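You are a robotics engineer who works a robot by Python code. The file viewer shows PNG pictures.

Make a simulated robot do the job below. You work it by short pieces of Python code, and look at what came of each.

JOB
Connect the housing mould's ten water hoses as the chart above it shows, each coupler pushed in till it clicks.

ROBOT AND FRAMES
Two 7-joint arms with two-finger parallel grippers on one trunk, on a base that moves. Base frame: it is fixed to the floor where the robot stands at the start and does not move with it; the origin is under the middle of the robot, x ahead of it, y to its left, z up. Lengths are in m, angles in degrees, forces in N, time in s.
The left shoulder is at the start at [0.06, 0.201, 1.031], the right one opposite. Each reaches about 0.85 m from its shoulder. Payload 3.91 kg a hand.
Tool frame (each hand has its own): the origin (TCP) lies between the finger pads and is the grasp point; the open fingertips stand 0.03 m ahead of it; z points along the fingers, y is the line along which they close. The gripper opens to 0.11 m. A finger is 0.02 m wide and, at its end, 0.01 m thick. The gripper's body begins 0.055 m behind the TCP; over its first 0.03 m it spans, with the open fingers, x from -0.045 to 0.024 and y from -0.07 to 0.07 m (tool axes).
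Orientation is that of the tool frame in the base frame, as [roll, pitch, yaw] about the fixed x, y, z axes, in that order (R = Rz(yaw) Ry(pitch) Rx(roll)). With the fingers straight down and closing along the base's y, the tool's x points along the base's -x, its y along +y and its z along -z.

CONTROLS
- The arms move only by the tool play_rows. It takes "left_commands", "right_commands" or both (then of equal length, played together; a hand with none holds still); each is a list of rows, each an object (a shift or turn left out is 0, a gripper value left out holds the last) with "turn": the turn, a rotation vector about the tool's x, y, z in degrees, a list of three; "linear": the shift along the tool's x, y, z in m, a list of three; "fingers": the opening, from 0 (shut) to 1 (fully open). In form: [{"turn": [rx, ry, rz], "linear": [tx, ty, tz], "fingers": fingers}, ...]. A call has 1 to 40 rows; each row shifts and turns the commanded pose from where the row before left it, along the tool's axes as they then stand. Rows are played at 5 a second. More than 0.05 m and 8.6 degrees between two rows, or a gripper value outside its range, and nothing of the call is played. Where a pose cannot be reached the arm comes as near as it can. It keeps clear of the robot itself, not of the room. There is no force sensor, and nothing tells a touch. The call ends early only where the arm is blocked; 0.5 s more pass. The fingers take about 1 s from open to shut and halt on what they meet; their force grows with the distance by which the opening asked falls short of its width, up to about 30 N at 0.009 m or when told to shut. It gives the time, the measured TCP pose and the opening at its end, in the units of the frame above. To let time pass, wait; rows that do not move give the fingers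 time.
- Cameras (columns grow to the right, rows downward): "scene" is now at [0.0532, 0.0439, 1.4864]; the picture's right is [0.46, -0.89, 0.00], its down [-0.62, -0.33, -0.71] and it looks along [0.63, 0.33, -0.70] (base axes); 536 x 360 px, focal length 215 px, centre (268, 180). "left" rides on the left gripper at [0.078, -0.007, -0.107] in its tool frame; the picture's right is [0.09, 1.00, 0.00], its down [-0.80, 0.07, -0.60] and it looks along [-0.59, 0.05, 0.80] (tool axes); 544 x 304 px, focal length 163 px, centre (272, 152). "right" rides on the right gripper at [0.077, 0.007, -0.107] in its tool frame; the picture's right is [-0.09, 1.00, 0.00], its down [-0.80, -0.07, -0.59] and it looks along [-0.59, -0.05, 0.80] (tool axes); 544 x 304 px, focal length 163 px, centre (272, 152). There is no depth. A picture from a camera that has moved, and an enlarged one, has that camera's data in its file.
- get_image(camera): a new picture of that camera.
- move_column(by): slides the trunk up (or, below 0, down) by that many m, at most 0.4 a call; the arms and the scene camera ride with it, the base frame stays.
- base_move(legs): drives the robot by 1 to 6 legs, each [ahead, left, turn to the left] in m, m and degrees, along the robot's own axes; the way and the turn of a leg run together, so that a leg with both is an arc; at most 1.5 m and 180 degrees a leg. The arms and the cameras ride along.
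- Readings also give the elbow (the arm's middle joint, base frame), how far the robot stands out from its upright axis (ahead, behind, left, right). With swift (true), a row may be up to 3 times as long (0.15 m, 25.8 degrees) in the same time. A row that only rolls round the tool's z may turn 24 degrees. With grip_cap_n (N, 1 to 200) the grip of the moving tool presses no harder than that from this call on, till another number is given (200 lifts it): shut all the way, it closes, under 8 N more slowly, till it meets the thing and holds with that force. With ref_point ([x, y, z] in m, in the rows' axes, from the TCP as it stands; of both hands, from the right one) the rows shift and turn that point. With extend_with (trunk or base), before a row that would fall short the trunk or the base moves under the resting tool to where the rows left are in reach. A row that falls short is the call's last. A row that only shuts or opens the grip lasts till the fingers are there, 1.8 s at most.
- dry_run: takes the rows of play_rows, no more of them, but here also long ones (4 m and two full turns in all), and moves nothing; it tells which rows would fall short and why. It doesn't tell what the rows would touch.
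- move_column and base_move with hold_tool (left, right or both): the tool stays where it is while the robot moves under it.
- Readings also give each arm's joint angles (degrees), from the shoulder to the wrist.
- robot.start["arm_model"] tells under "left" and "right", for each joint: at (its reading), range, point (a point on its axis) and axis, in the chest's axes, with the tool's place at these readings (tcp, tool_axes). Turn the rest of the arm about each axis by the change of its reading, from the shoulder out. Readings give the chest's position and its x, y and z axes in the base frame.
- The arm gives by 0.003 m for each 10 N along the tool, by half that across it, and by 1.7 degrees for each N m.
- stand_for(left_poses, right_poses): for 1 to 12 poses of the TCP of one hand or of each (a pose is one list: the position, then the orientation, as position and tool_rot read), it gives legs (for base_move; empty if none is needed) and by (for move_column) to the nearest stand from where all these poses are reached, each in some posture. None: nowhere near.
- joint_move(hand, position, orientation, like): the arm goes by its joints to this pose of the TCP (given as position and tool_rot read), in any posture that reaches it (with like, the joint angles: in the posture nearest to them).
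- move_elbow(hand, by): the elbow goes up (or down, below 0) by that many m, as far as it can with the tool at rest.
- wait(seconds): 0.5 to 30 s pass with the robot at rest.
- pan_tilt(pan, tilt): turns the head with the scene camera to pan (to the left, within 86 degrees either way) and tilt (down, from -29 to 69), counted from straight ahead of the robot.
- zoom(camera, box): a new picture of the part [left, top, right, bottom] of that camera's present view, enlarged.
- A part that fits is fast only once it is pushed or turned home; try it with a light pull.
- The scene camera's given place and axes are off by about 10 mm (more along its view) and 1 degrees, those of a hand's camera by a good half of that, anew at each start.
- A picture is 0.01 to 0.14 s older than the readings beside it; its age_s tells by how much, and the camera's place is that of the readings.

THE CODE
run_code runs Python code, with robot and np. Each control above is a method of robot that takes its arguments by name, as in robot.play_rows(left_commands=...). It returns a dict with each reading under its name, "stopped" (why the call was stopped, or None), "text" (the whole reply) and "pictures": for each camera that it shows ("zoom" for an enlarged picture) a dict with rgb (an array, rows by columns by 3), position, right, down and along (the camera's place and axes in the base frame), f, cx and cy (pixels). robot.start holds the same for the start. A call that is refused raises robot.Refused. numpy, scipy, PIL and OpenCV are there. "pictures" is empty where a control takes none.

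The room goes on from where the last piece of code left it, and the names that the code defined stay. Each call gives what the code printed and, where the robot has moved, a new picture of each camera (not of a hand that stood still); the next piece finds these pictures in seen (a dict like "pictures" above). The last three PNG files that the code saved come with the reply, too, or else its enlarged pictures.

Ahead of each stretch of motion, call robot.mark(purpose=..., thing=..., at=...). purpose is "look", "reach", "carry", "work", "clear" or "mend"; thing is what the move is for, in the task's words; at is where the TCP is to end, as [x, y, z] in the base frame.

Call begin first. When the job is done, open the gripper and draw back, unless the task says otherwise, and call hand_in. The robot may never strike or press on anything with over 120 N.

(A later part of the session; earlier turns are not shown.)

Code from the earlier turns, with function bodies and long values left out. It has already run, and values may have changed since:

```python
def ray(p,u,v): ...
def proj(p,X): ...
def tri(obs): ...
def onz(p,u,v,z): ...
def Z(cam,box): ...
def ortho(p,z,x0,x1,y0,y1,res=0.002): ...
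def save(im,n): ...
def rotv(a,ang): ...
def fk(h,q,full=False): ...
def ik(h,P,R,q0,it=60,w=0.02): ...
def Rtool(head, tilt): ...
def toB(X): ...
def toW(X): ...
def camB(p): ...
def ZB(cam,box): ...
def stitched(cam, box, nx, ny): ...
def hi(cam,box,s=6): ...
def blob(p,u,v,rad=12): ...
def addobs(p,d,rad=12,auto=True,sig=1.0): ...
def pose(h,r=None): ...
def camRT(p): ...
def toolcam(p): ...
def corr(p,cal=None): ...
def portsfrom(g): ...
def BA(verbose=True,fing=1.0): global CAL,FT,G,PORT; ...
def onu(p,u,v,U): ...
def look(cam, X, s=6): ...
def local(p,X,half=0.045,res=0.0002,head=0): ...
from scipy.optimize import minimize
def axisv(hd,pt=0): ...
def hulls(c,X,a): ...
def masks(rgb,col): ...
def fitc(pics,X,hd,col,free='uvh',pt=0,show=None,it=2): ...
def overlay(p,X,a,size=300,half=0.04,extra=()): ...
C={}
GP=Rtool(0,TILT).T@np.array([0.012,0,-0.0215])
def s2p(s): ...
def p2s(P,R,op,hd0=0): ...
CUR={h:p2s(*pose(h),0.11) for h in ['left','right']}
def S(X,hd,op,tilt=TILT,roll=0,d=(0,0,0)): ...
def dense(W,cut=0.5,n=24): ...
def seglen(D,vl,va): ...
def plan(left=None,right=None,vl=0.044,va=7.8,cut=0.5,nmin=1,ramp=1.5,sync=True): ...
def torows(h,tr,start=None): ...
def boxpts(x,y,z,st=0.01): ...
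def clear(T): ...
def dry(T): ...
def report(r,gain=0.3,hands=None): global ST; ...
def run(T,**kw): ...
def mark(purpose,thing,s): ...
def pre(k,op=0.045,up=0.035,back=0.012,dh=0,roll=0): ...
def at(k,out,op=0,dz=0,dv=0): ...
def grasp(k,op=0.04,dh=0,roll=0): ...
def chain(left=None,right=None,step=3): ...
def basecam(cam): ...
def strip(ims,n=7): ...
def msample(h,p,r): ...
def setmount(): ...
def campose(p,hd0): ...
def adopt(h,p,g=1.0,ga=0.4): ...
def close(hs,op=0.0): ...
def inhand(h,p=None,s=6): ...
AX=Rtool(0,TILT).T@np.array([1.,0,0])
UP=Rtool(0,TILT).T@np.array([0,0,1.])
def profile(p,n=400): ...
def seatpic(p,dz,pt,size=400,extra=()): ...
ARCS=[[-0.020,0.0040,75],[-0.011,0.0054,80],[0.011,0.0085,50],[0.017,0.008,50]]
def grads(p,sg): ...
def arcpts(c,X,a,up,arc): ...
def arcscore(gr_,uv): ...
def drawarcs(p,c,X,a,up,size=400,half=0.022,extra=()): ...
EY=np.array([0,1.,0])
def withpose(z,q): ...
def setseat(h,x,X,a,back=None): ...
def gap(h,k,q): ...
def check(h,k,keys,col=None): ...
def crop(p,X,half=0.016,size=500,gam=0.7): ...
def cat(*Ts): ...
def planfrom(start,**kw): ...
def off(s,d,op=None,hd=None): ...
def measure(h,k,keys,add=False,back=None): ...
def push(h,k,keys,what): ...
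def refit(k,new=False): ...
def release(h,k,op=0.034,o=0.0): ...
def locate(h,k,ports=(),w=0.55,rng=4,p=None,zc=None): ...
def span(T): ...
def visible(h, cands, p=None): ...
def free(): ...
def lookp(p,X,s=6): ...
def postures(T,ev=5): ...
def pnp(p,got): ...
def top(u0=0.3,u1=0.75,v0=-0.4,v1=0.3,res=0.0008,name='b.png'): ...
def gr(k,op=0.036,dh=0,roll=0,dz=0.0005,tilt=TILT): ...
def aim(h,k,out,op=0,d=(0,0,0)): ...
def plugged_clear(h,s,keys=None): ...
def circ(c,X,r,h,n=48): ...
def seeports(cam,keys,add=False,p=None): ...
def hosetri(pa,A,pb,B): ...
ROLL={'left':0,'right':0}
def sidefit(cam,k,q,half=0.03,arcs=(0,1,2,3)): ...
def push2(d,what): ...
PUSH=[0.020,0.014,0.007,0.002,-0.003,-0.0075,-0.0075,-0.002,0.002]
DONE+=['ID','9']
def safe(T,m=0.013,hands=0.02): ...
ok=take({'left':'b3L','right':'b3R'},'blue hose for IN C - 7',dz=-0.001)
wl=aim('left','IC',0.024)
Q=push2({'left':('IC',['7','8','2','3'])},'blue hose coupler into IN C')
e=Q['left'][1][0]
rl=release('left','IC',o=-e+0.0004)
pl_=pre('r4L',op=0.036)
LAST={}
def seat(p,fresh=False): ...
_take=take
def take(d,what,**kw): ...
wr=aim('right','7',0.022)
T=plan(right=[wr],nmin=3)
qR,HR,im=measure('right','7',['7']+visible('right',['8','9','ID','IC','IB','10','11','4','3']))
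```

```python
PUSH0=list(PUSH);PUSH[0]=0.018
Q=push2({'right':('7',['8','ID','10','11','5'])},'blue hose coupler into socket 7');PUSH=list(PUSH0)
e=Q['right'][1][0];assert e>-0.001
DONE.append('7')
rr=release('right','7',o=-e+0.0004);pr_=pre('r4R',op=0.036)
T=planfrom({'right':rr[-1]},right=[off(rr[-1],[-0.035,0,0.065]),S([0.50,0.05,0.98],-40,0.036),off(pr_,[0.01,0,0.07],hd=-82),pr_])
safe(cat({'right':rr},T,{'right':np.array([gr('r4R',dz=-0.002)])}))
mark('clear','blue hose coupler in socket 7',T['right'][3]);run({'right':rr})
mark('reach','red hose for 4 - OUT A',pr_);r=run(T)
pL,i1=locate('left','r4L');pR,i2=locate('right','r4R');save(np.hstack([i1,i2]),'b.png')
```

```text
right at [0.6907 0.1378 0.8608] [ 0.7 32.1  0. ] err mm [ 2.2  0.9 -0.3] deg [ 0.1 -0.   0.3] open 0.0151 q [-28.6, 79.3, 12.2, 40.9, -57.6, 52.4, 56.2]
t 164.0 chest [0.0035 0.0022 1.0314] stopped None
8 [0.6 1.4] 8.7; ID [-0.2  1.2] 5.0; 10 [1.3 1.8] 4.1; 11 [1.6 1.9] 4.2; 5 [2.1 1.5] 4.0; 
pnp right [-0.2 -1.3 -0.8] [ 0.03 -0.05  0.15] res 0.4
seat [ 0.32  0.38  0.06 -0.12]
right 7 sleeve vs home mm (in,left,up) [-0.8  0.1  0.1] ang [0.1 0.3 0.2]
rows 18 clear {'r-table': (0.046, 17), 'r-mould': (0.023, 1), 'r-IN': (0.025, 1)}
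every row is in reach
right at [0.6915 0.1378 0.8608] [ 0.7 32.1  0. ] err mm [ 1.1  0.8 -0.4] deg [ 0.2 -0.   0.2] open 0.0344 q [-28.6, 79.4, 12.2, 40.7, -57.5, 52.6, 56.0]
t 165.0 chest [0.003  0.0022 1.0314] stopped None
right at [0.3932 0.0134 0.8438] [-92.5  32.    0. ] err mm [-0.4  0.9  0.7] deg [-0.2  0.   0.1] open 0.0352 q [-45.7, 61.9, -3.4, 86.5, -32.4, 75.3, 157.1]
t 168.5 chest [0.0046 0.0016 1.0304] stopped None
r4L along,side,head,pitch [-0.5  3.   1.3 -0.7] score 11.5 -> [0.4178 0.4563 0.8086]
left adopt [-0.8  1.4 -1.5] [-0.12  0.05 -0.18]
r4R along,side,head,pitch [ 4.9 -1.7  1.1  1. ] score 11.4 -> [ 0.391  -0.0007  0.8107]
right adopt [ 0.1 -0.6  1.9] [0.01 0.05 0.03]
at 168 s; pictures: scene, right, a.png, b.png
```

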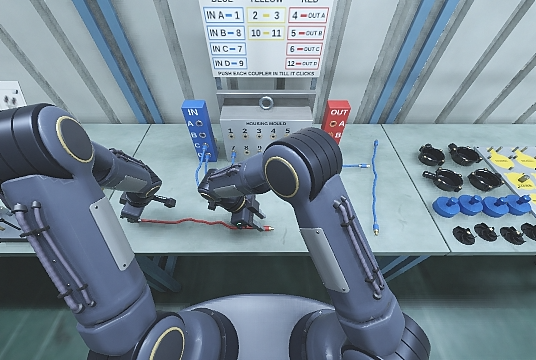

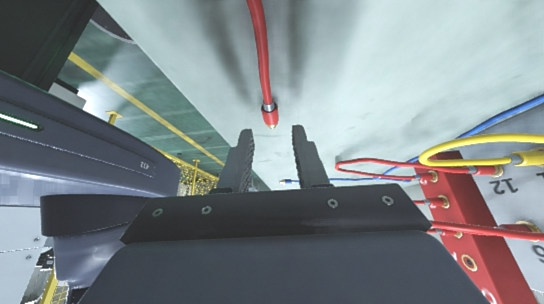

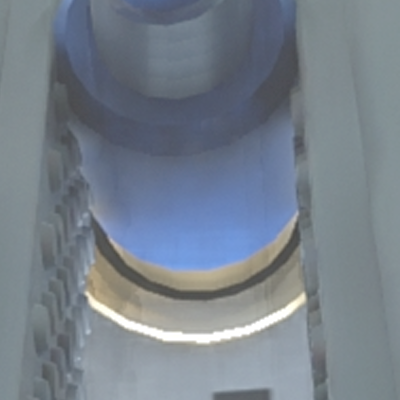

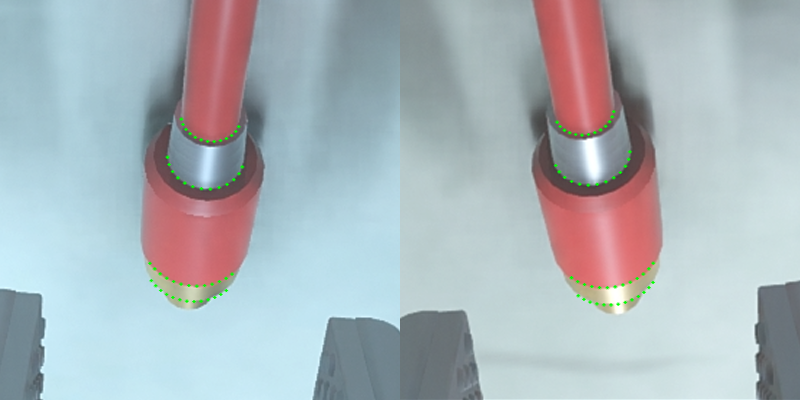

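```python
ok=take({'left':'r4L','right':'r4R'},'red hose for 4 - OUT A',dz=-0.001);assert ok
wl,wr=aim('left','4',0.024),aim('right','OA',0.024)
T=plan(left=[off(CUR['left'],[0.005,-0.06,0.12],hd=80),S([0.48,0.13,1.0],33,0),S([0.61,-0.015,0.975],4,0),wl],right=[off(CUR['right'],[0.005,-0.04,0.13],hd=-84),S([0.48,-0.21,1.03],-33,0),S([0.61,-0.243,1.025],-4,0),wr])
print(span(T));safe(T)
mark('carry','red hose couplers to socket 4 and OUT A',wl);r=run(T)
qL,HL,im=measure('left','4',['4']+visible('left',['1','2','3','8','6','IB','OB','OA']));save(im,'a.png')
qR,HR,im=measure('right','OA',['OA']+visible('right',['6','5','4','12','11','OB']));save(im,'b.png')
```

```text
right at [ 0.391  -0.0007  0.8097] [-91.4  32.    0. ] err mm [ 0.9  2.5 -0.2] deg [ 0.1 -0.3  0. ] open 0.0153 q [-44.6, 64.5, -4.7, 89.4, -34.1, 69.3, 157.7]
left at [0.4178 0.4563 0.8076] [86.8 32.   0. ] err mm [ 0.6 -1.2  2.5] deg [ 0.1 -0.1  0. ] open 0.0151 q [-4.4, 39.5, -32.8, 109.8, -65.0, 30.7, 124.5]
t 170.2 chest [0.0046 0.0017 1.0304] stopped None
left seat [ 0.39 -0.46 -0.04  0.05]
right seat [-0.32  0.35  0.01 -0.77]
[0.416 0.41  0.403 0.392 0.38  0.368 0.356 0.344 0.331 0.317 0.301 0.283 0.264 0.246 0.232 0.227 0.226]
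rows 17 clear {'l-mould': (0.044, 16), 'r-OUT': (0.049, 16)}
every row is in reach
left at [ 0.6705 -0.0241  0.9456] [ 0.7 32.5  0. ] err mm [ 0.5 -0.4  0.4] deg [-0.3 -0.1  0.1] open 0.015 q [-25.0, 56.2, 4.7, 65.1, -50.2, 47.1, 53.2]
right at [ 0.6731 -0.2415  1.0063] [ 0.7 31.6  0. ] err mm [0.1 2.2 0.5] deg [-0.1  0.3  0. ] open 0.0153 q [0.9, 35.3, 5.7, 73.6, -32.4, 42.7, 15.0]
t 174.8 chest [ 0.004  -0.0004  1.0298] stopped None
4 [-0.3 -0.9] 6.2; 1 [-1.3 -0.9] 8.2; 2 [-0.9 -0.9] 8.5; 8 [-0.8 -0.6] 8.8; 6 [ 0.1 -0.9] 4.5; IB [-2.1 -0.8] 10.3; OB [ 0.3 -1.2] 4.6; OA [ 0.3 -1.4] 9.7; 
pnp left [ 0.1  0.8 -0.8] [-0.04  0.09 -0.07] res 0.5
seat [ 0.44 -0.44 -0.01  0.22]
left adopt [ 0.7 -1.8 -0. ] [-0.12 -0.04  0.12]
left 4 sleeve vs home mm (in,left,up) [-23.3  -1.8   0. ] ang [-0.1  0.4  0.1]
OA [-0.5 -0.1] 7.7; 6 [-0.6 -0.1] 4.5; 5 [-0.7 -0.3] 3.9; 4 [-0.4 -0.5] 7.9; 12 [-0.7 -0.2] 4.0; 11 [-0.8 -0.5] 3.2; 
pnp right [0.6 0.  0.1] [-0.01 -0.01  0.09] res 0.4
seat [-0.47  0.83 -0.01 -0.41]
right adopt [ 0.9  1.6 -1.3] [-0.02  0.26  0.13]
right OA sleeve vs home mm (in,left,up) [-23.1   1.6  -1.4] ang [-0.  -0.1  0.1]
at 175 s; pictures: scene, right, left, seat.png, a.png, b.png
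```

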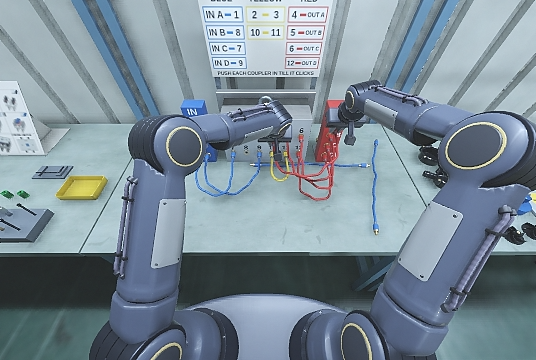

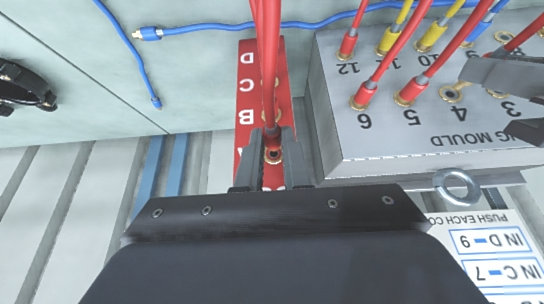

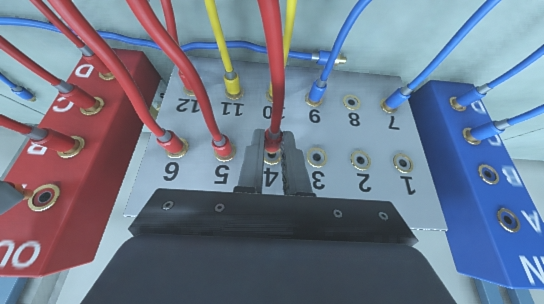

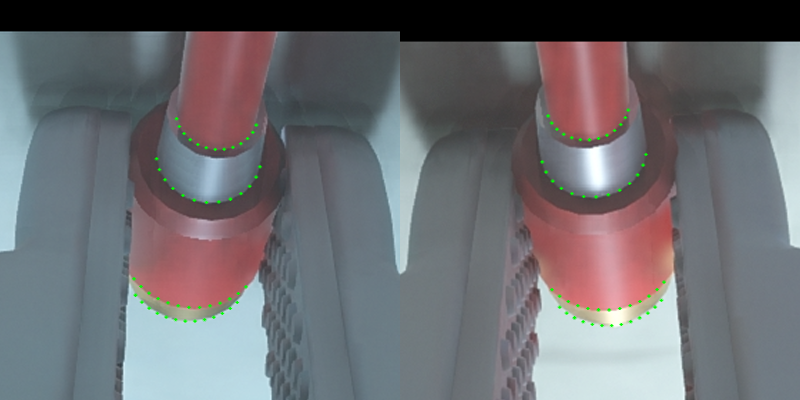

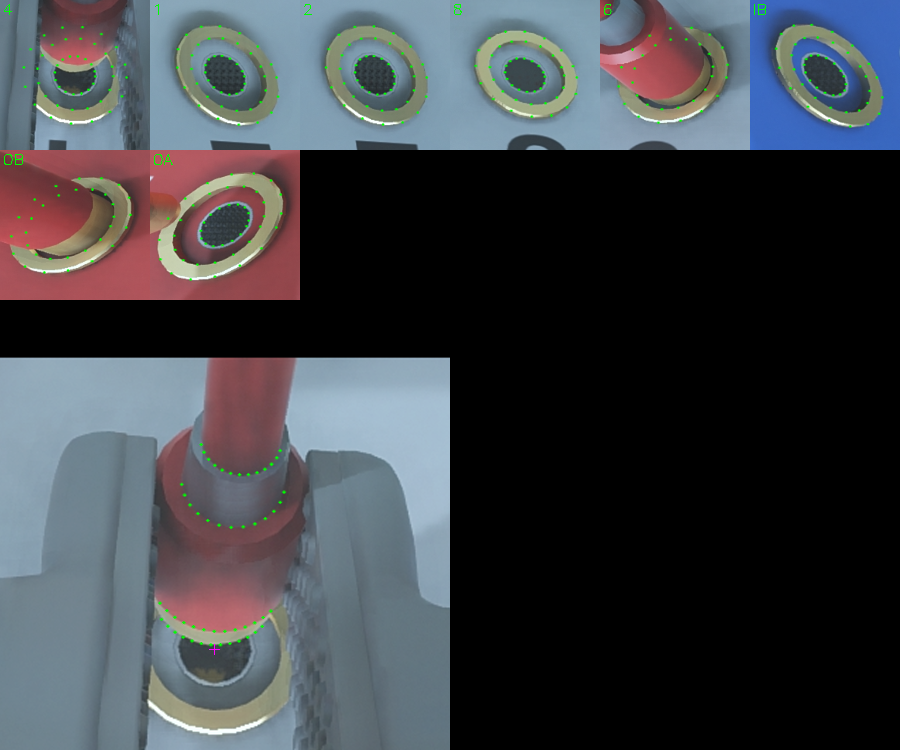

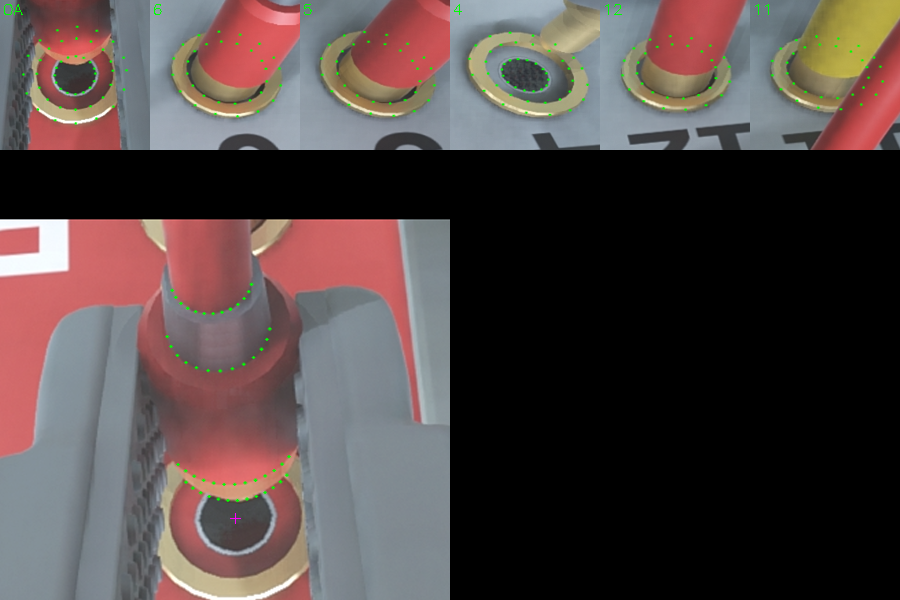

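```python
save(strip([sidefit('left',k,qL) for k in ['7','IC','ID']],3),'c.png')
Q=push2({'left':('4',['1','2','8','6','IB']),'right':('OA',['6','5','12'])},'red hose couplers into socket 4 and OUT A')
top(0.3,0.95,-0.62,0.35,0.001)
```

```text
7 out,pitch,yaw [-0.4  0.8  0.1] score 11.7
IC out,pitch,yaw [ 0.1 -0.4  1.1] score 11.1
ID out,pitch,yaw [ 0.  -0.1  1. ] score 10.7
left at [ 0.6925 -0.0238  0.9455] [ 0.7 32.4  0. ] err mm [0.9 0.1 1.9] deg [-0.1 -0.4  0.1] open 0.015 q [-23.6, 59.3, 5.7, 58.5, -48.5, 49.3, 48.9]
right at [ 0.6951 -0.2413  1.0064] [ 0.7 31.2  0. ] err mm [ 2.2  0.7 -1.9] deg [-0.1  0.2  0.2] open 0.0152 q [2.5, 39.6, 8.6, 66.4, -33.4, 46.4, 13.8]
t 176.9 chest [ 0.0045 -0.0009  1.0311] stopped None
1 [0.5 0.6] 7.8; 2 [0.5 0.6] 8.0; 8 [0.6 0.3] 8.3; 6 [0.1 0.2] 4.2; IB [0.6 0.9] 9.9; 
pnp left [-0.3 -0.4  0.3] [-0.01  0.   -0.08] res 0.5
seat [0.38 0.05 0.01 0.04]
left 4 sleeve vs home mm (in,left,up) [-1.9 -0.1  0.7] ang [-0.1 -0.   0.1]
6 [-0.9  2. ] 4.4; 5 [-1.3  1.9] 3.9; 12 [-0.8  2.3] 3.9; 
pnp right [ 0.2 -1.1 -0.8] [ 0.08  0.04 -0.04] res 0.4
seat [-0.51  2.15 -0.03 -0.16]
right OA sleeve vs home mm (in,left,up) [ 0.8  0.3 -1.1] ang [ 0.  -0.6  0.1]
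at 177 s; pictures: scene, right, left, c.png, a.png, b.png
```

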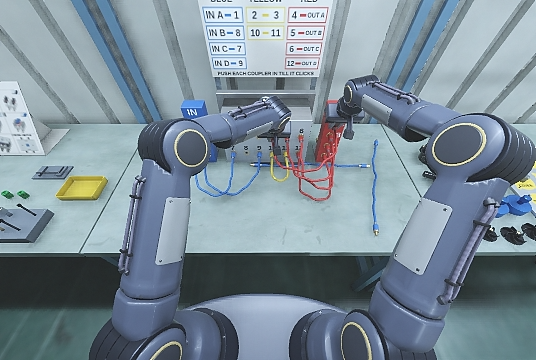

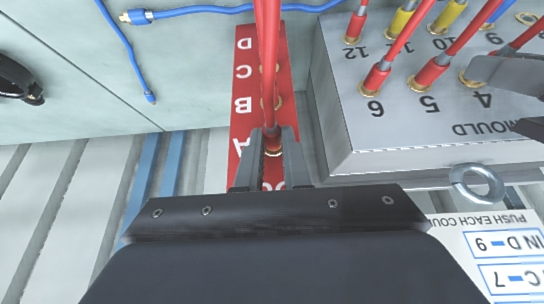

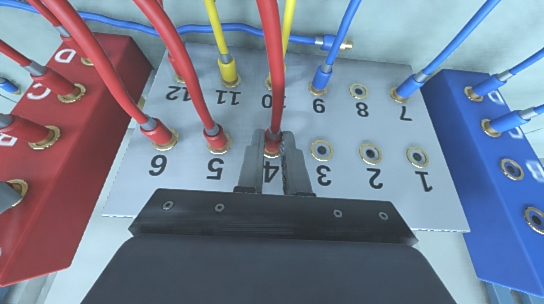

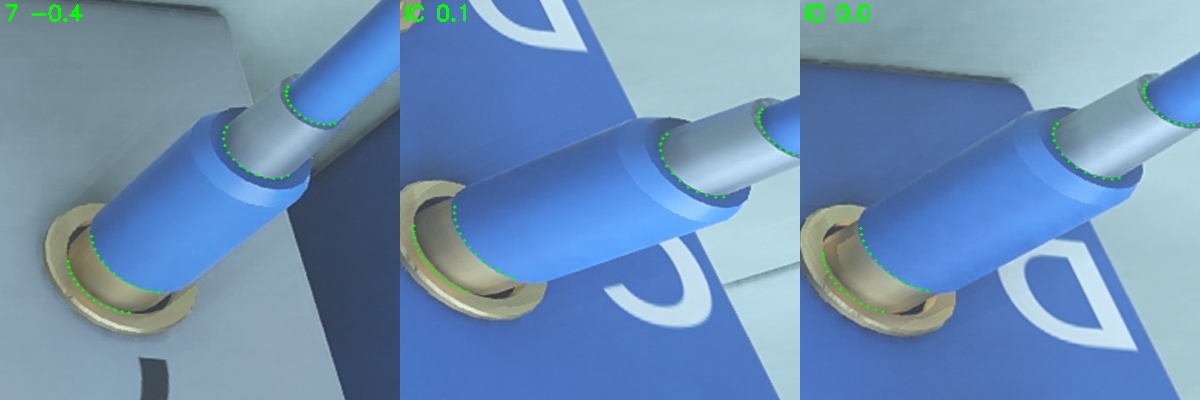

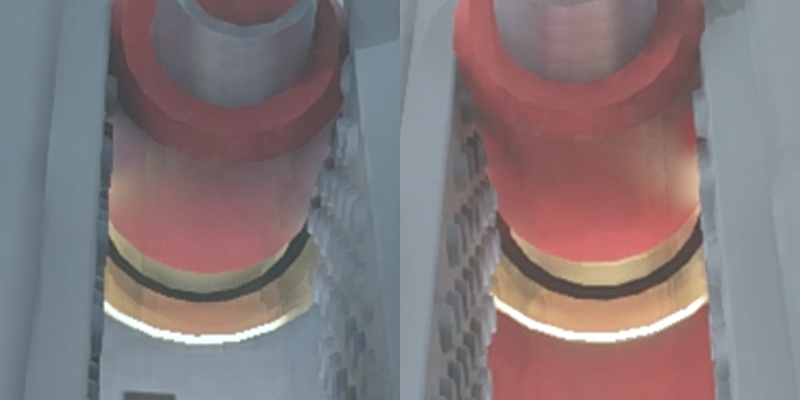

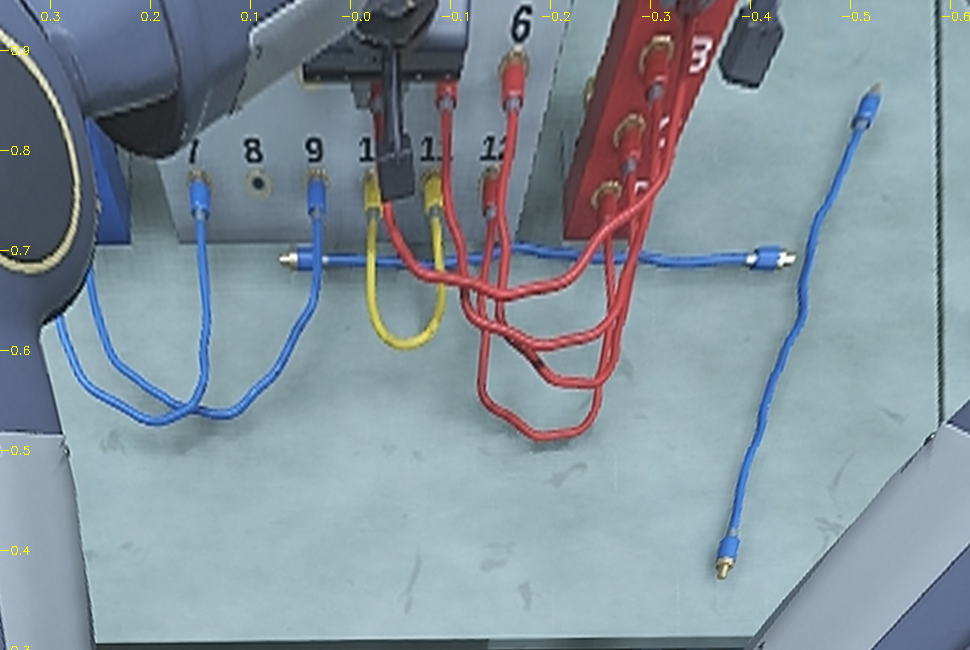

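```python
mark('work','red hose coupler in socket 4',aim('left','4',0.0048))
r=run({'left':np.array([aim('left','4',0.0048)])})
q,H,im,e=check('left','4',['1','2','8','6','IB']);save(np.hstack([crop(withpose(H,q),PORT['4'],size=400),sidefit('right','4',Q['right'][0],arcs=(0,1))]),'a.png')
C['b4N']=('blue',np.array([0.402,-0.378,0.8088]),168.);save(np.hstack([refit('b4N',True),refit('b1R',True),refit('b4F',True)]),'c.png')
```

```text
left at [ 0.6897 -0.0239  0.9455] [ 0.7 32.4  0. ] err mm [3.5 0.2 1.7] deg [-0.2 -0.   0.1] open 0.015 q [-23.8, 58.9, 5.4, 59.3, -48.9, 48.6, 49.5]
t 177.3 chest [ 0.0051 -0.0008  1.0311] stopped None
1 [-0.8  0.5] 8.0; 2 [-0.3  0.5] 8.5; 8 [-0.3  1. ] 8.8; 6 [1.1 0.6] 4.3; IB [-1.6  0.5] 10.5; 
pnp left [-0.4 -0.5 -1.1] [ 0.01  0.04 -0.01] res 0.3
seat [ 0.38  0.07 -0.   -0.01]
left 4 sleeve vs home mm (in,left,up) [-1.8  0.   0.5] ang [-0.2  0.4  0.1]
4 out,pitch,yaw [-0.9  2.2 -1.9] score 3.9
b4N [ 0.3988 -0.3769  0.8088] 166.5
b1R [ 0.6903 -0.4134  0.8088] -89.5
b4F [ 0.8346 -0.5138  0.8088] -22.5
at 177 s; pictures: scene, a.png, c.png
```

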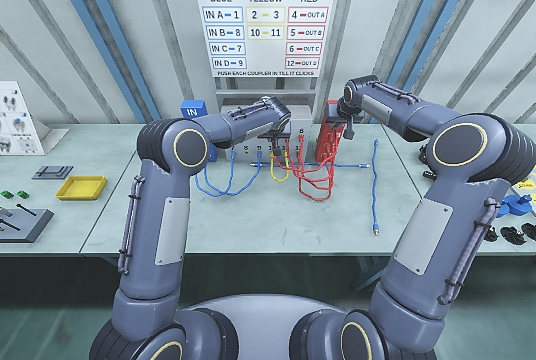

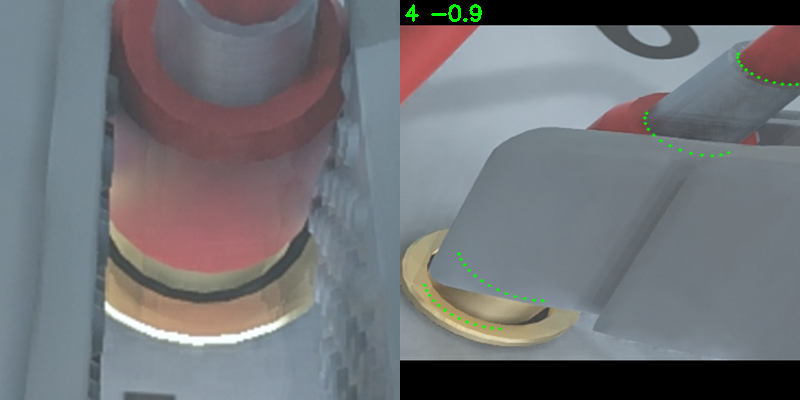

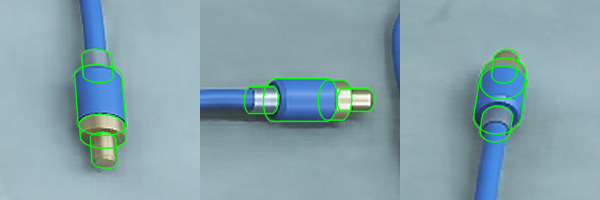

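```python
DONE+=['4','OA']
rl,rr=release('left','4',o=0.0018),release('right','OA',o=-0.0004)
pr_=pre('b4N',op=0.036,dh=-6);pk=S([0.17,0.50,0.785],-28,0.036,tilt=20)
T=planfrom({'left':rl[-1],'right':rr[-1]},left=[off(rl[-1],[-0.04,0,0.065]),S([0.42,0.25,1.05],-10,0.036,tilt=28),S([0.17,0.50,0.99],-25,0.036,tilt=20),pk],
   right=[off(rr[-1],[-0.04,0,0.06]),S([0.52,-0.33,1.04],60,0.036),off(pr_,[0.015,-0.003,0.09],hd=145),pr_],sync=False)
dry(cat({'left':rl,'right':rr},T,{'right':np.array([gr('b4N',dz=-0.002,dh=-6)])}));postures(T,4)
```

```text
rows 27 clear {'l-mould': (0.022, 0), 'r-table': (0.046, 26), 'r-mould': (0.033, 1), 'r-OUT': (0.03, 0)}
every row is in reach
left 3 [ 0.61  0.03  1.01 -1.57] [-22.  37.   7.  83. -48.  48.  49.] elb [0.25 0.22 1.31] 0.1
left 7 [ 0.5   0.16  1.04 -6.52] [ -8.  11.  10. 108. -37.  42.  30.] elb [0.13 0.31 1.35] 0.1
left 11 [  0.38   0.28   1.04 -12.35] [  5. -13.  -2. 121. -14.  45. -16.] elb [-0.01  0.31  1.34] 0.0
left 15 [  0.27   0.4    1.01 -19.14] [  7. -24. -30. 120.  -9.  57. -57.] elb [-0.07  0.29  1.33] 0.0
left 19 [  0.17   0.5    0.92 -25.8 ] [-11. -18. -79. 115.  -6.  52. -96.] elb [-0.04  0.33  1.33] 0.1
left 23 [  0.17   0.5    0.78 -28.  ] [ -51.  -32. -122.  117.  -22.   32.  -93.] elb [-0.05  0.43  1.25] 0.0
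right 3 [ 0.62 -0.27  1.06 17.12] [ 15.  25.  19.  78. -22.  49. -12.] elb [ 0.2  -0.34  1.31] 0.1
right 7 [ 0.55 -0.31  1.04 46.98] [ 38.  22.  32.  80.  -5.  60. -59.] elb [ 0.17 -0.38  1.3 ] 0.0
right 11 [ 0.5  -0.34  1.02 76.84] [ 47.  28.  37.  75.  -4.  78. -91.] elb [ 0.17 -0.41  1.27] 0.0
right 15 [  0.47  -0.36   0.98 106.7 ] [  47.   36.   39.   69.  -13.   93. -116.] elb [ 0.2  -0.43  1.24] 0.0
right 19 [  0.44  -0.38   0.94 136.56] [  46.   42.   40.   69.  -27.  100. -140.] elb [ 0.22 -0.44  1.21] 0.0
right 23 [  0.41  -0.38   0.84 160.48] [  46.   50.   39.   77.  -41.   94. -157.] elb [ 0.24 -0.45  1.17] 0.0
at 177 s; pictures: scene
```

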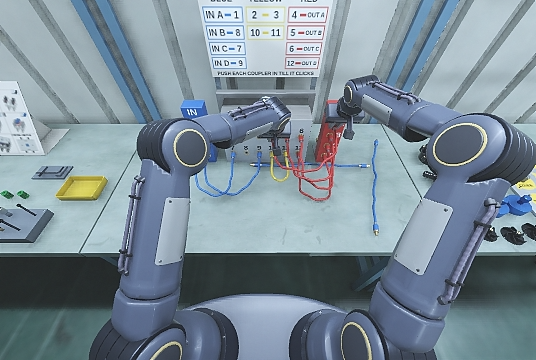

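```python
pk=S([0.195,0.46,0.795],-26,0.036,tilt=20)
T=planfrom({'left':rl[-1],'right':rr[-1]},left=[off(rl[-1],[-0.04,0,0.065]),S([0.42,0.25,1.05],-10,0.036,tilt=28),S([0.195,0.46,0.99],-24,0.036,tilt=20),pk],
   right=[off(rr[-1],[-0.04,0,0.06]),S([0.52,-0.33,1.04],60,0.036),off(pr_,[0.015,-0.003,0.09],hd=145),pr_],sync=False)
safe(cat({'left':rl,'right':rr},T))
mark('clear','red hose couplers in socket 4 and OUT A',T['right'][3]);run({'left':rl,'right':rr})
mark('reach','blue hose for IN B - 8',pr_);r=run(T)
z=hi('left',[0,0,544,200],2);save((255*(z['rgb'][::-1,::-1]/255.)**0.6).astype(np.uint8),'b.png')
pR,i2=locate('right','b4N');save(i2,'a.png')
```

```text
rows 26 clear {'l-mould': (0.022, 0), 'r-mould': (0.033, 1), 'r-OUT': (0.03, 0)}
every row is in reach
left at [ 0.6927 -0.0238  0.9455] [ 0.7 32.4  0. ] err mm [0.3 0.2 1.7] deg [ 0.2 -0.1  0.1] open 0.0341 q [-23.8, 59.2, 5.4, 58.8, -48.8, 48.9, 49.5]
right at [ 0.6975 -0.2412  1.0064] [ 0.7 31.2  0. ] err mm [-0.6  1.7 -1.7] deg [-0.1 -0.4  0.3] open 0.0343 q [2.5, 39.8, 8.7, 65.9, -33.2, 47.1, 13.5]
t 178.2 chest [0.0041 0.0007 1.0303] stopped None
left at [0.195 0.46  0.795] [-26.  20.   0.] err mm [-0.7  0.1  2.4] deg [-0.  0.  0.] open 0.0352 q [-51.6, -27.7, -118.7, 125.4, -23.2, 26.0, -83.0]
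right at [ 0.4105 -0.3797  0.8438] [160.5  32.    0. ] err mm [-0.3 -0.8 -1.2] deg [-0.   0.  -0.2] open 0.0349 q [45.4, 49.6, 37.6, 76.5, -40.2, 93.6, -157.5]
t 184.2 chest [0.0023 0.0005 1.0305] stopped None
b4N along,side,head,pitch [-0.7  0.3  1.  -0.5] score 11.4 -> [ 0.3991 -0.3772  0.8085]
right adopt [-1.2  0.  -1.6] [ 0.19 -0.03 -0.27]
at 184 s; pictures: scene, right, left, b.png, a.png
```

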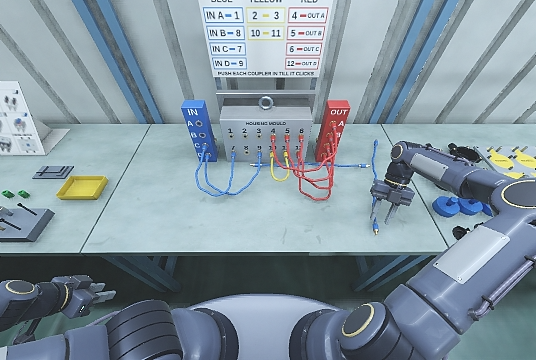

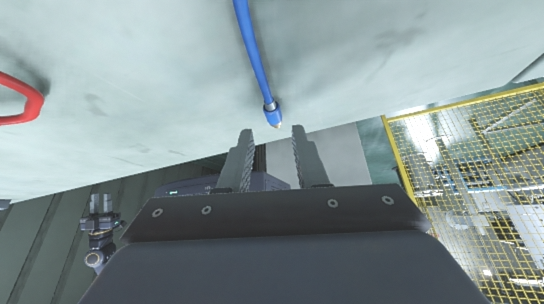

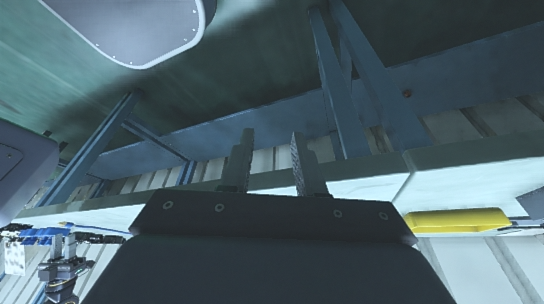

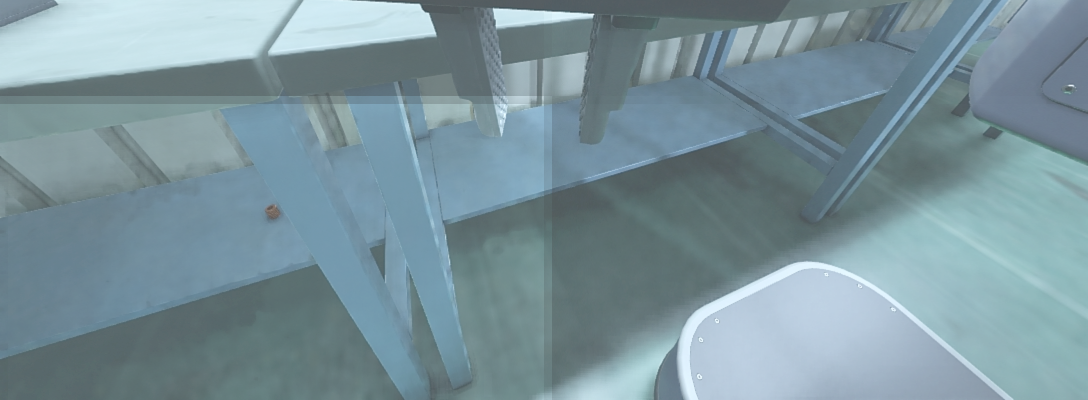

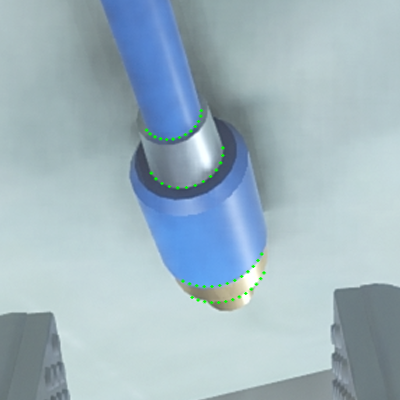

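```python
z=hi('right',[230,70,544,304],3.4);save(z['rgb'][::-1,::-1].copy(),'a.png')
z=hi('left',[40,60,330,200],3.7);save((255*(z['rgb'][::-1,::-1]/255.)**0.55).astype(np.uint8),'b.png')
z=hi('scene',[170,0,370,135],5);save(z['rgb'],'c.png')
```

```text
at 184 s; pictures: a.png, b.png, c.png
```

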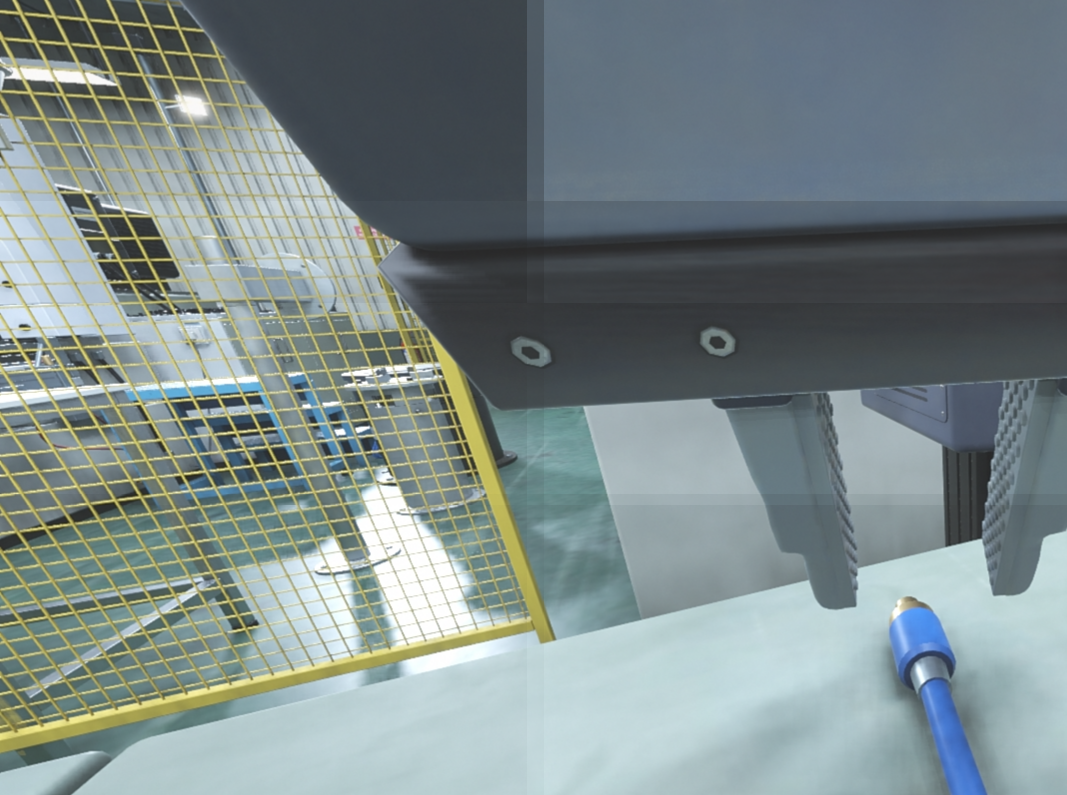

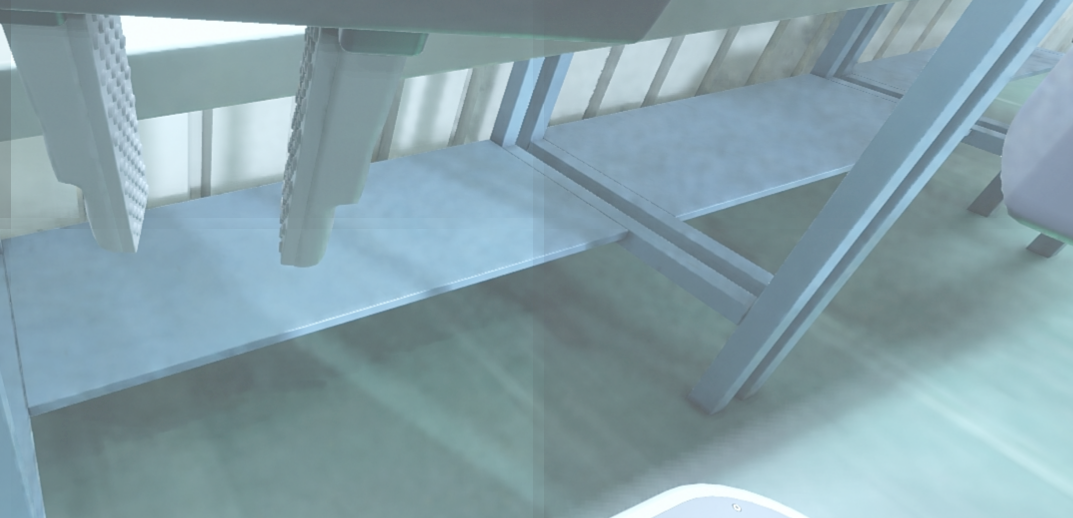

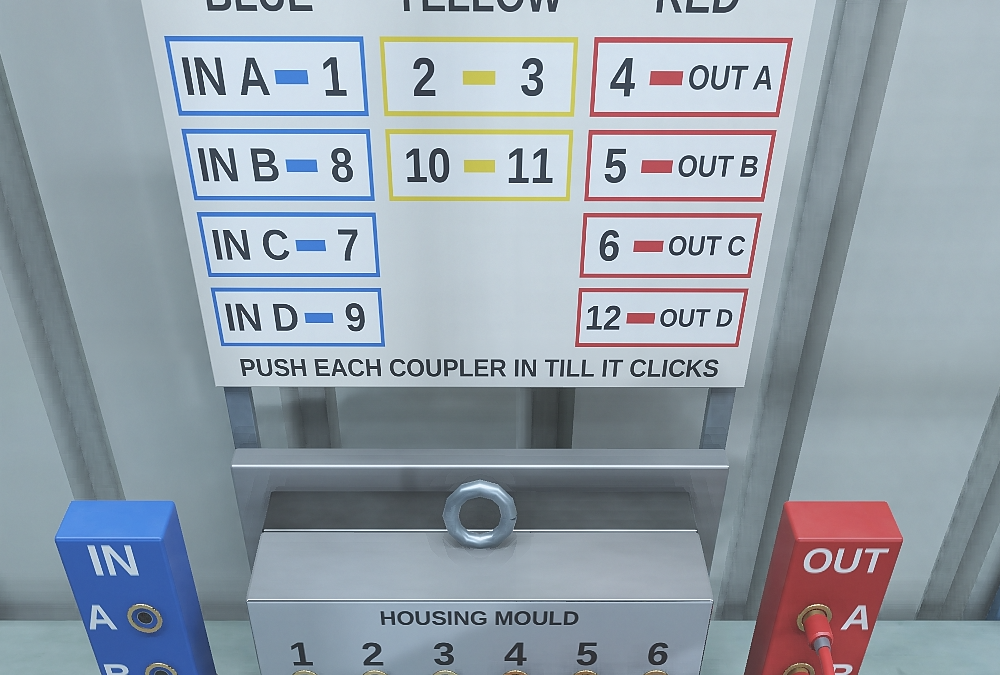

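```python
ok=take({'right':'b4N'},'blue hose for IN B - 8',dz=-0.001,right=dict(dh=-4));assert ok
ROLL['right']=30;wr=aim('right','IB',0.024)
up1=S([0.365,-0.37,1.13],148,0)
T1=plan(right=[S([0.385,-0.38,0.95],160,0),up1],vl=0.038)
T2=planfrom({'right':up1},right=[S([0.37,-0.22,1.16],115,0),S([0.43,0.06,1.14],68,0,roll=10),S([0.58,0.225,1.02],15,0,roll=30),wr],vl=0.038)
safe(cat(T1,T2,{'right':np.array([aim('right','IB',-0.008)])}));print(plugged_clear('right',aim('right','IB',0)))
mark('carry','blue hose coupler to IN B',wr);r=run(T1)
z=hi('right',[130,60,544,230],2.6);save(z['rgb'][::-1,::-1].copy(),'a.png')
```

```text
right at [ 0.3991 -0.3772  0.8075] [163.5  32.    0. ] err mm [0.4 0.3 1.2] deg [-0.1  0.3  0. ] open 0.0154 q [45.7, 52.3, 36.1, 79.0, -43.1, 89.9, -158.5]
t 185.9 chest [0.0022 0.0006 1.0305] stopped None
right seat [ 0.72 -0.49  0.15  0.33]
rows 35 clear {'r-mould': (0.015, 34), 'r-IN': (0.014, 34)}
right hand would fall short: row 10, 11 (row 10: joint 6, 7 at its end (1 is at the shoulder); short by 0.027 m and 2.0 degrees; another posture of the arm reaches the last pose; with extend_with the robot looks for a place from which the rows are in reach)
Traceback (most recent call last):
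  File "code94", line 7, in <module>
    safe(cat(T1,T2,{'right':np.array([aim('right','IB',-0.008)])}));print(plugged_clear('right',aim('right','IB',0)))
    ~~~~^^^^^^^^^^^^^^^^^^^^^^^^^^^^^^^^^^^^^^^^^^^^^^^^^^^^^^^^^^^
  File "code83", line 6, in safe
    assert 'every row is in reach' in r['text'],'reach'
           ^^^^^^^^^^^^^^^^^^^^^^^^^^^^^^^^^^^^
AssertionError: reach
at 186 s; pictures: scene, right, seat.png
```

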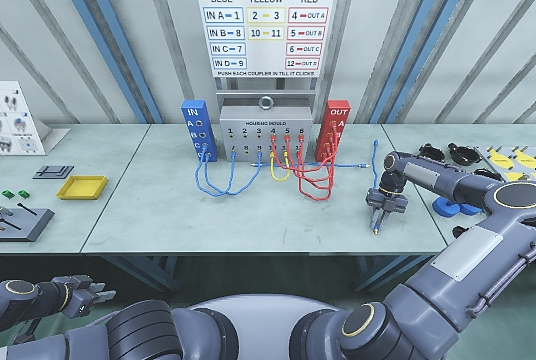

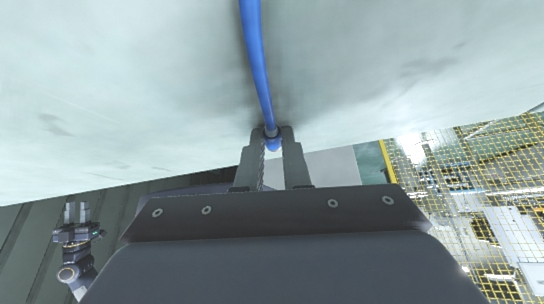

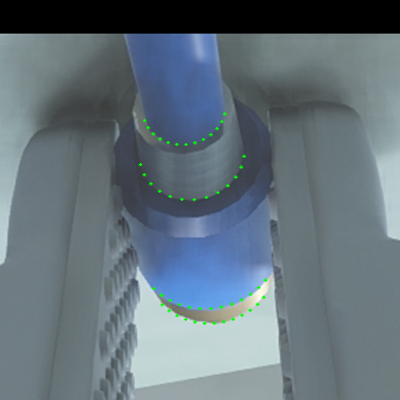

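```python
up1=S([0.36,-0.36,1.11],126,0,tilt=30)
T1=plan(right=[S([0.385,-0.38,0.94],152,0),up1],vl=0.038)
T2=planfrom({'right':up1},right=[S([0.37,-0.22,1.16],105,0,tilt=30),S([0.43,0.06,1.14],66,0,roll=10),S([0.58,0.225,1.02],15,0,roll=30),wr],vl=0.038)
safe(cat(T1,T2,{'right':np.array([aim('right','IB',-0.008)])}));print(plugged_clear('right',aim('right','IB',0)))
mark('carry','blue hose coupler to IN B',wr);r=run(T1)
z=hi('right',[200,60,544,260],3);save(z['rgb'][::-1,::-1].copy(),'a.png')
```

```text
rows 34 clear {'r-mould': (0.015, 33), 'r-IN': (0.014, 33)}
every row is in reach
{'IC': 0.029}
right at [ 0.36 -0.36  1.11] [126.  30.   0.] err mm [1.6 0.8 0.6] deg [0.1 0.1 0.1] open 0.0154 q [51.1, 17.2, 41.7, 72.2, -10.0, 112.6, -134.3]
t 189.0 chest [0.0019 0.0005 1.03  ] stopped None
at 189 s; pictures: scene, right, a.png
```

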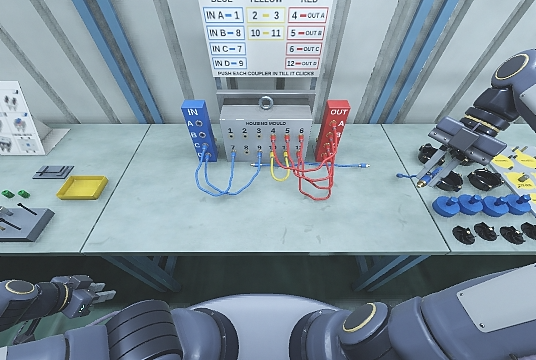

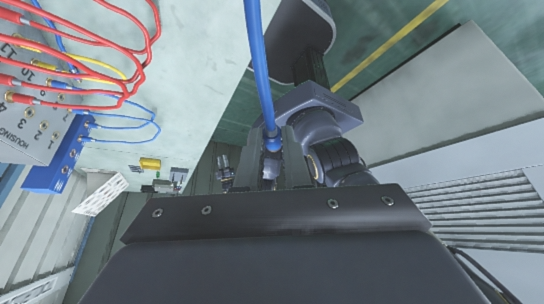

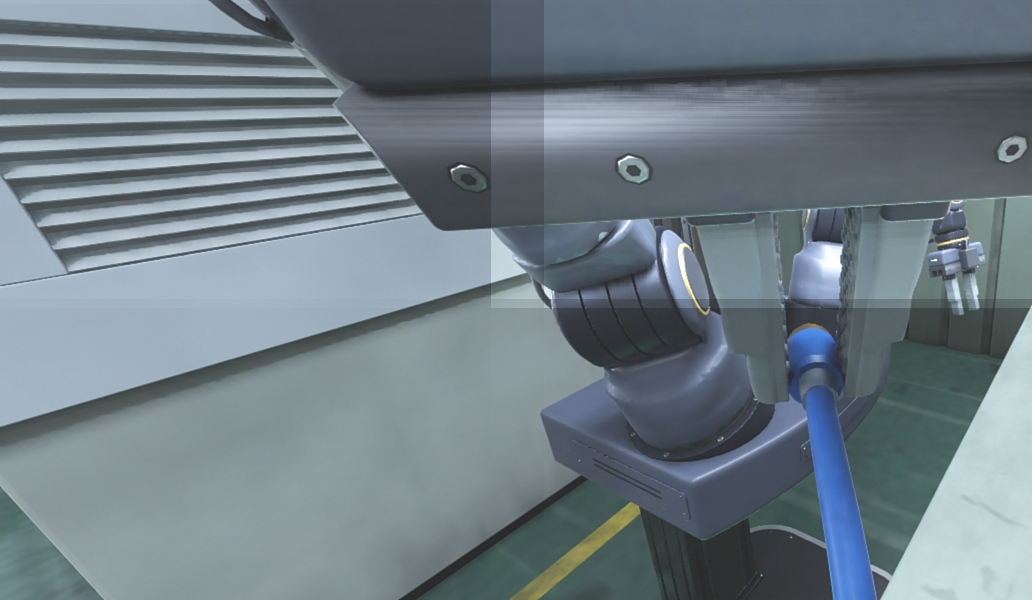

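```python
r=run(T2)
qR,HR,im=measure('right','IB',['IB','IC','ID']+visible('right',['1','2','3','7','8','9']));save(im,'a.png')
top(0.3,0.75,-0.55,0.35,0.001)
```

```text
right at [0.6675 0.2476 0.9521] [ 0.7 32.5 30. ] err mm [-0.4 -0.2  0.5] deg [ 0.2 -0.1 -0.2] open 0.0154 q [-35.6, 72.3, 2.4, 43.7, -23.8, 34.2, 54.0]
t 194.7 chest [0.0011 0.0021 1.0307] stopped None
IB [1.8 1.4] 7.1; IC [2.  1.5] 5.3; ID [1.9 1.6] 4.0; 7 [-1.4 -1. ] 3.9; 8 [2.4 1.1] 8.5; 9 [2.7 1.1] 4.0; 
pnp right [-1.2 -1.2 -0.2] [ 0.03 -0.13 -0.04] res 11.1
drop 7
pnp right [-1.4 -1.1 -0.4] [ 0.07 -0.11 -0.02] res 0.4
seat [ 0.66 -0.42  0.11  0.49]
right adopt [ 0.2 -1.  -0.2] [-0.02 -0.14 -0.25]
right IB sleeve vs home mm (in,left,up) [-23.8  -1.1  -0.3] ang [-0.   0.4 29.8]
at 195 s; pictures: scene, right, a.png, b.png
```

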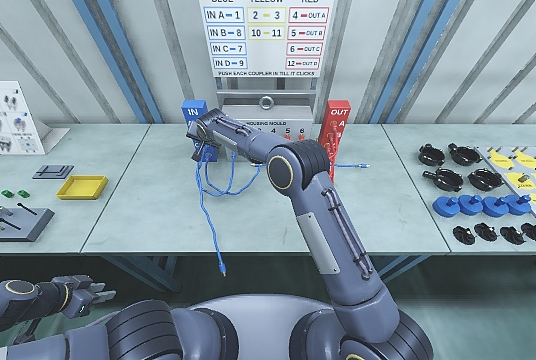

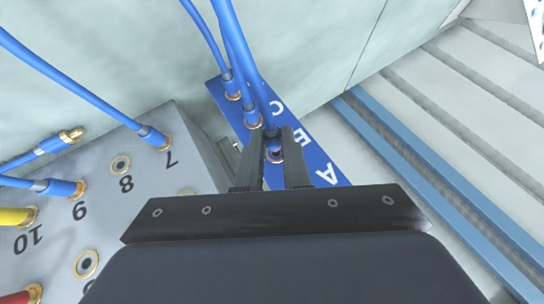

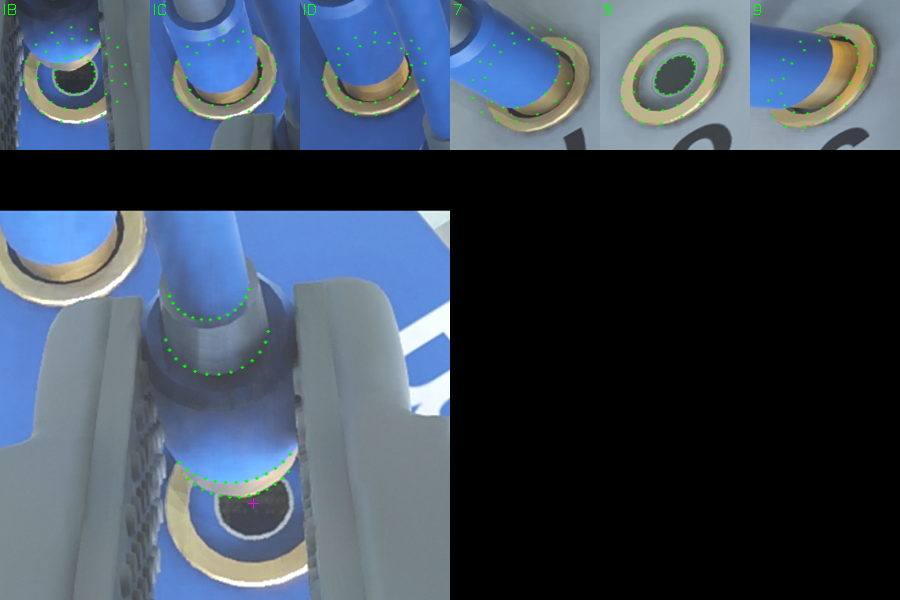

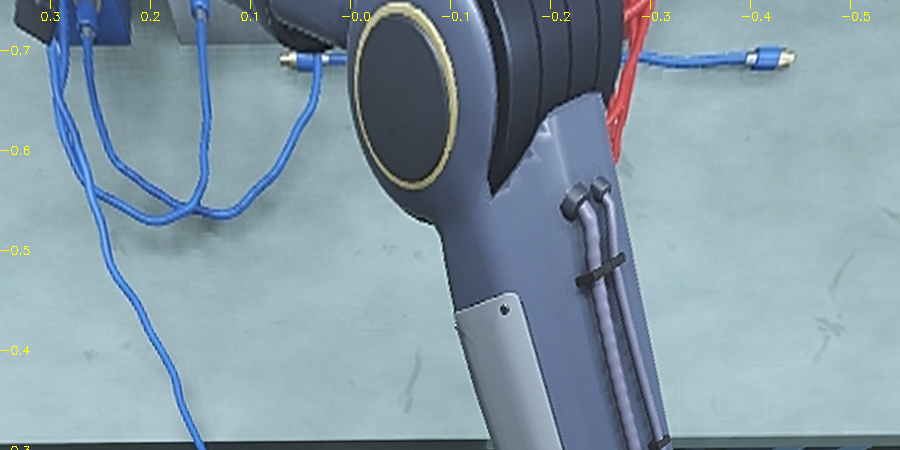

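```python
Q=push2({'right':('IB',['IC','ID','8','9','3'])},'blue hose coupler into IN B')
e=Q['right'][1][0]
pS=basecam('scene');pL=basecam('left')
a=lookp(pS,[0.29,0.135,0.805],6);b=lookp(pL,[0.29,0.135,0.805],3);save(a['rgb'],'b.png');save(b['rgb'],'c.png')
```

```text
right at [0.6895 0.2479 0.9522] [ 0.7 32.4 30. ] err mm [1.4 1.3 0.2] deg [-0.1 -0.1  0. ] open 0.0154 q [-34.0, 77.2, 4.5, 33.4, -22.5, 39.0, 49.7]
t 197.0 chest [0.0011 0.002  1.0307] stopped None
IC [-0.   0.2] 5.0; ID [-0.3  0.4] 3.7; 8 [1.2 0.4] 8.3; 9 [1.8 0.3] 4.0; 3 [ 1.8 -0.4] 8.6; 
pnp right [ 0.3 -0.1 -0.9] [-0.05 -0.07  0.16] res 1.0
seat [ 0.66  1.7   0.13 -0.23]
right IB sleeve vs home mm (in,left,up) [-1.2  0.3 -0.3] ang [ 0.1  0.5 30.1]
at 197 s; pictures: scene, right, a.png, b.png, c.png
```

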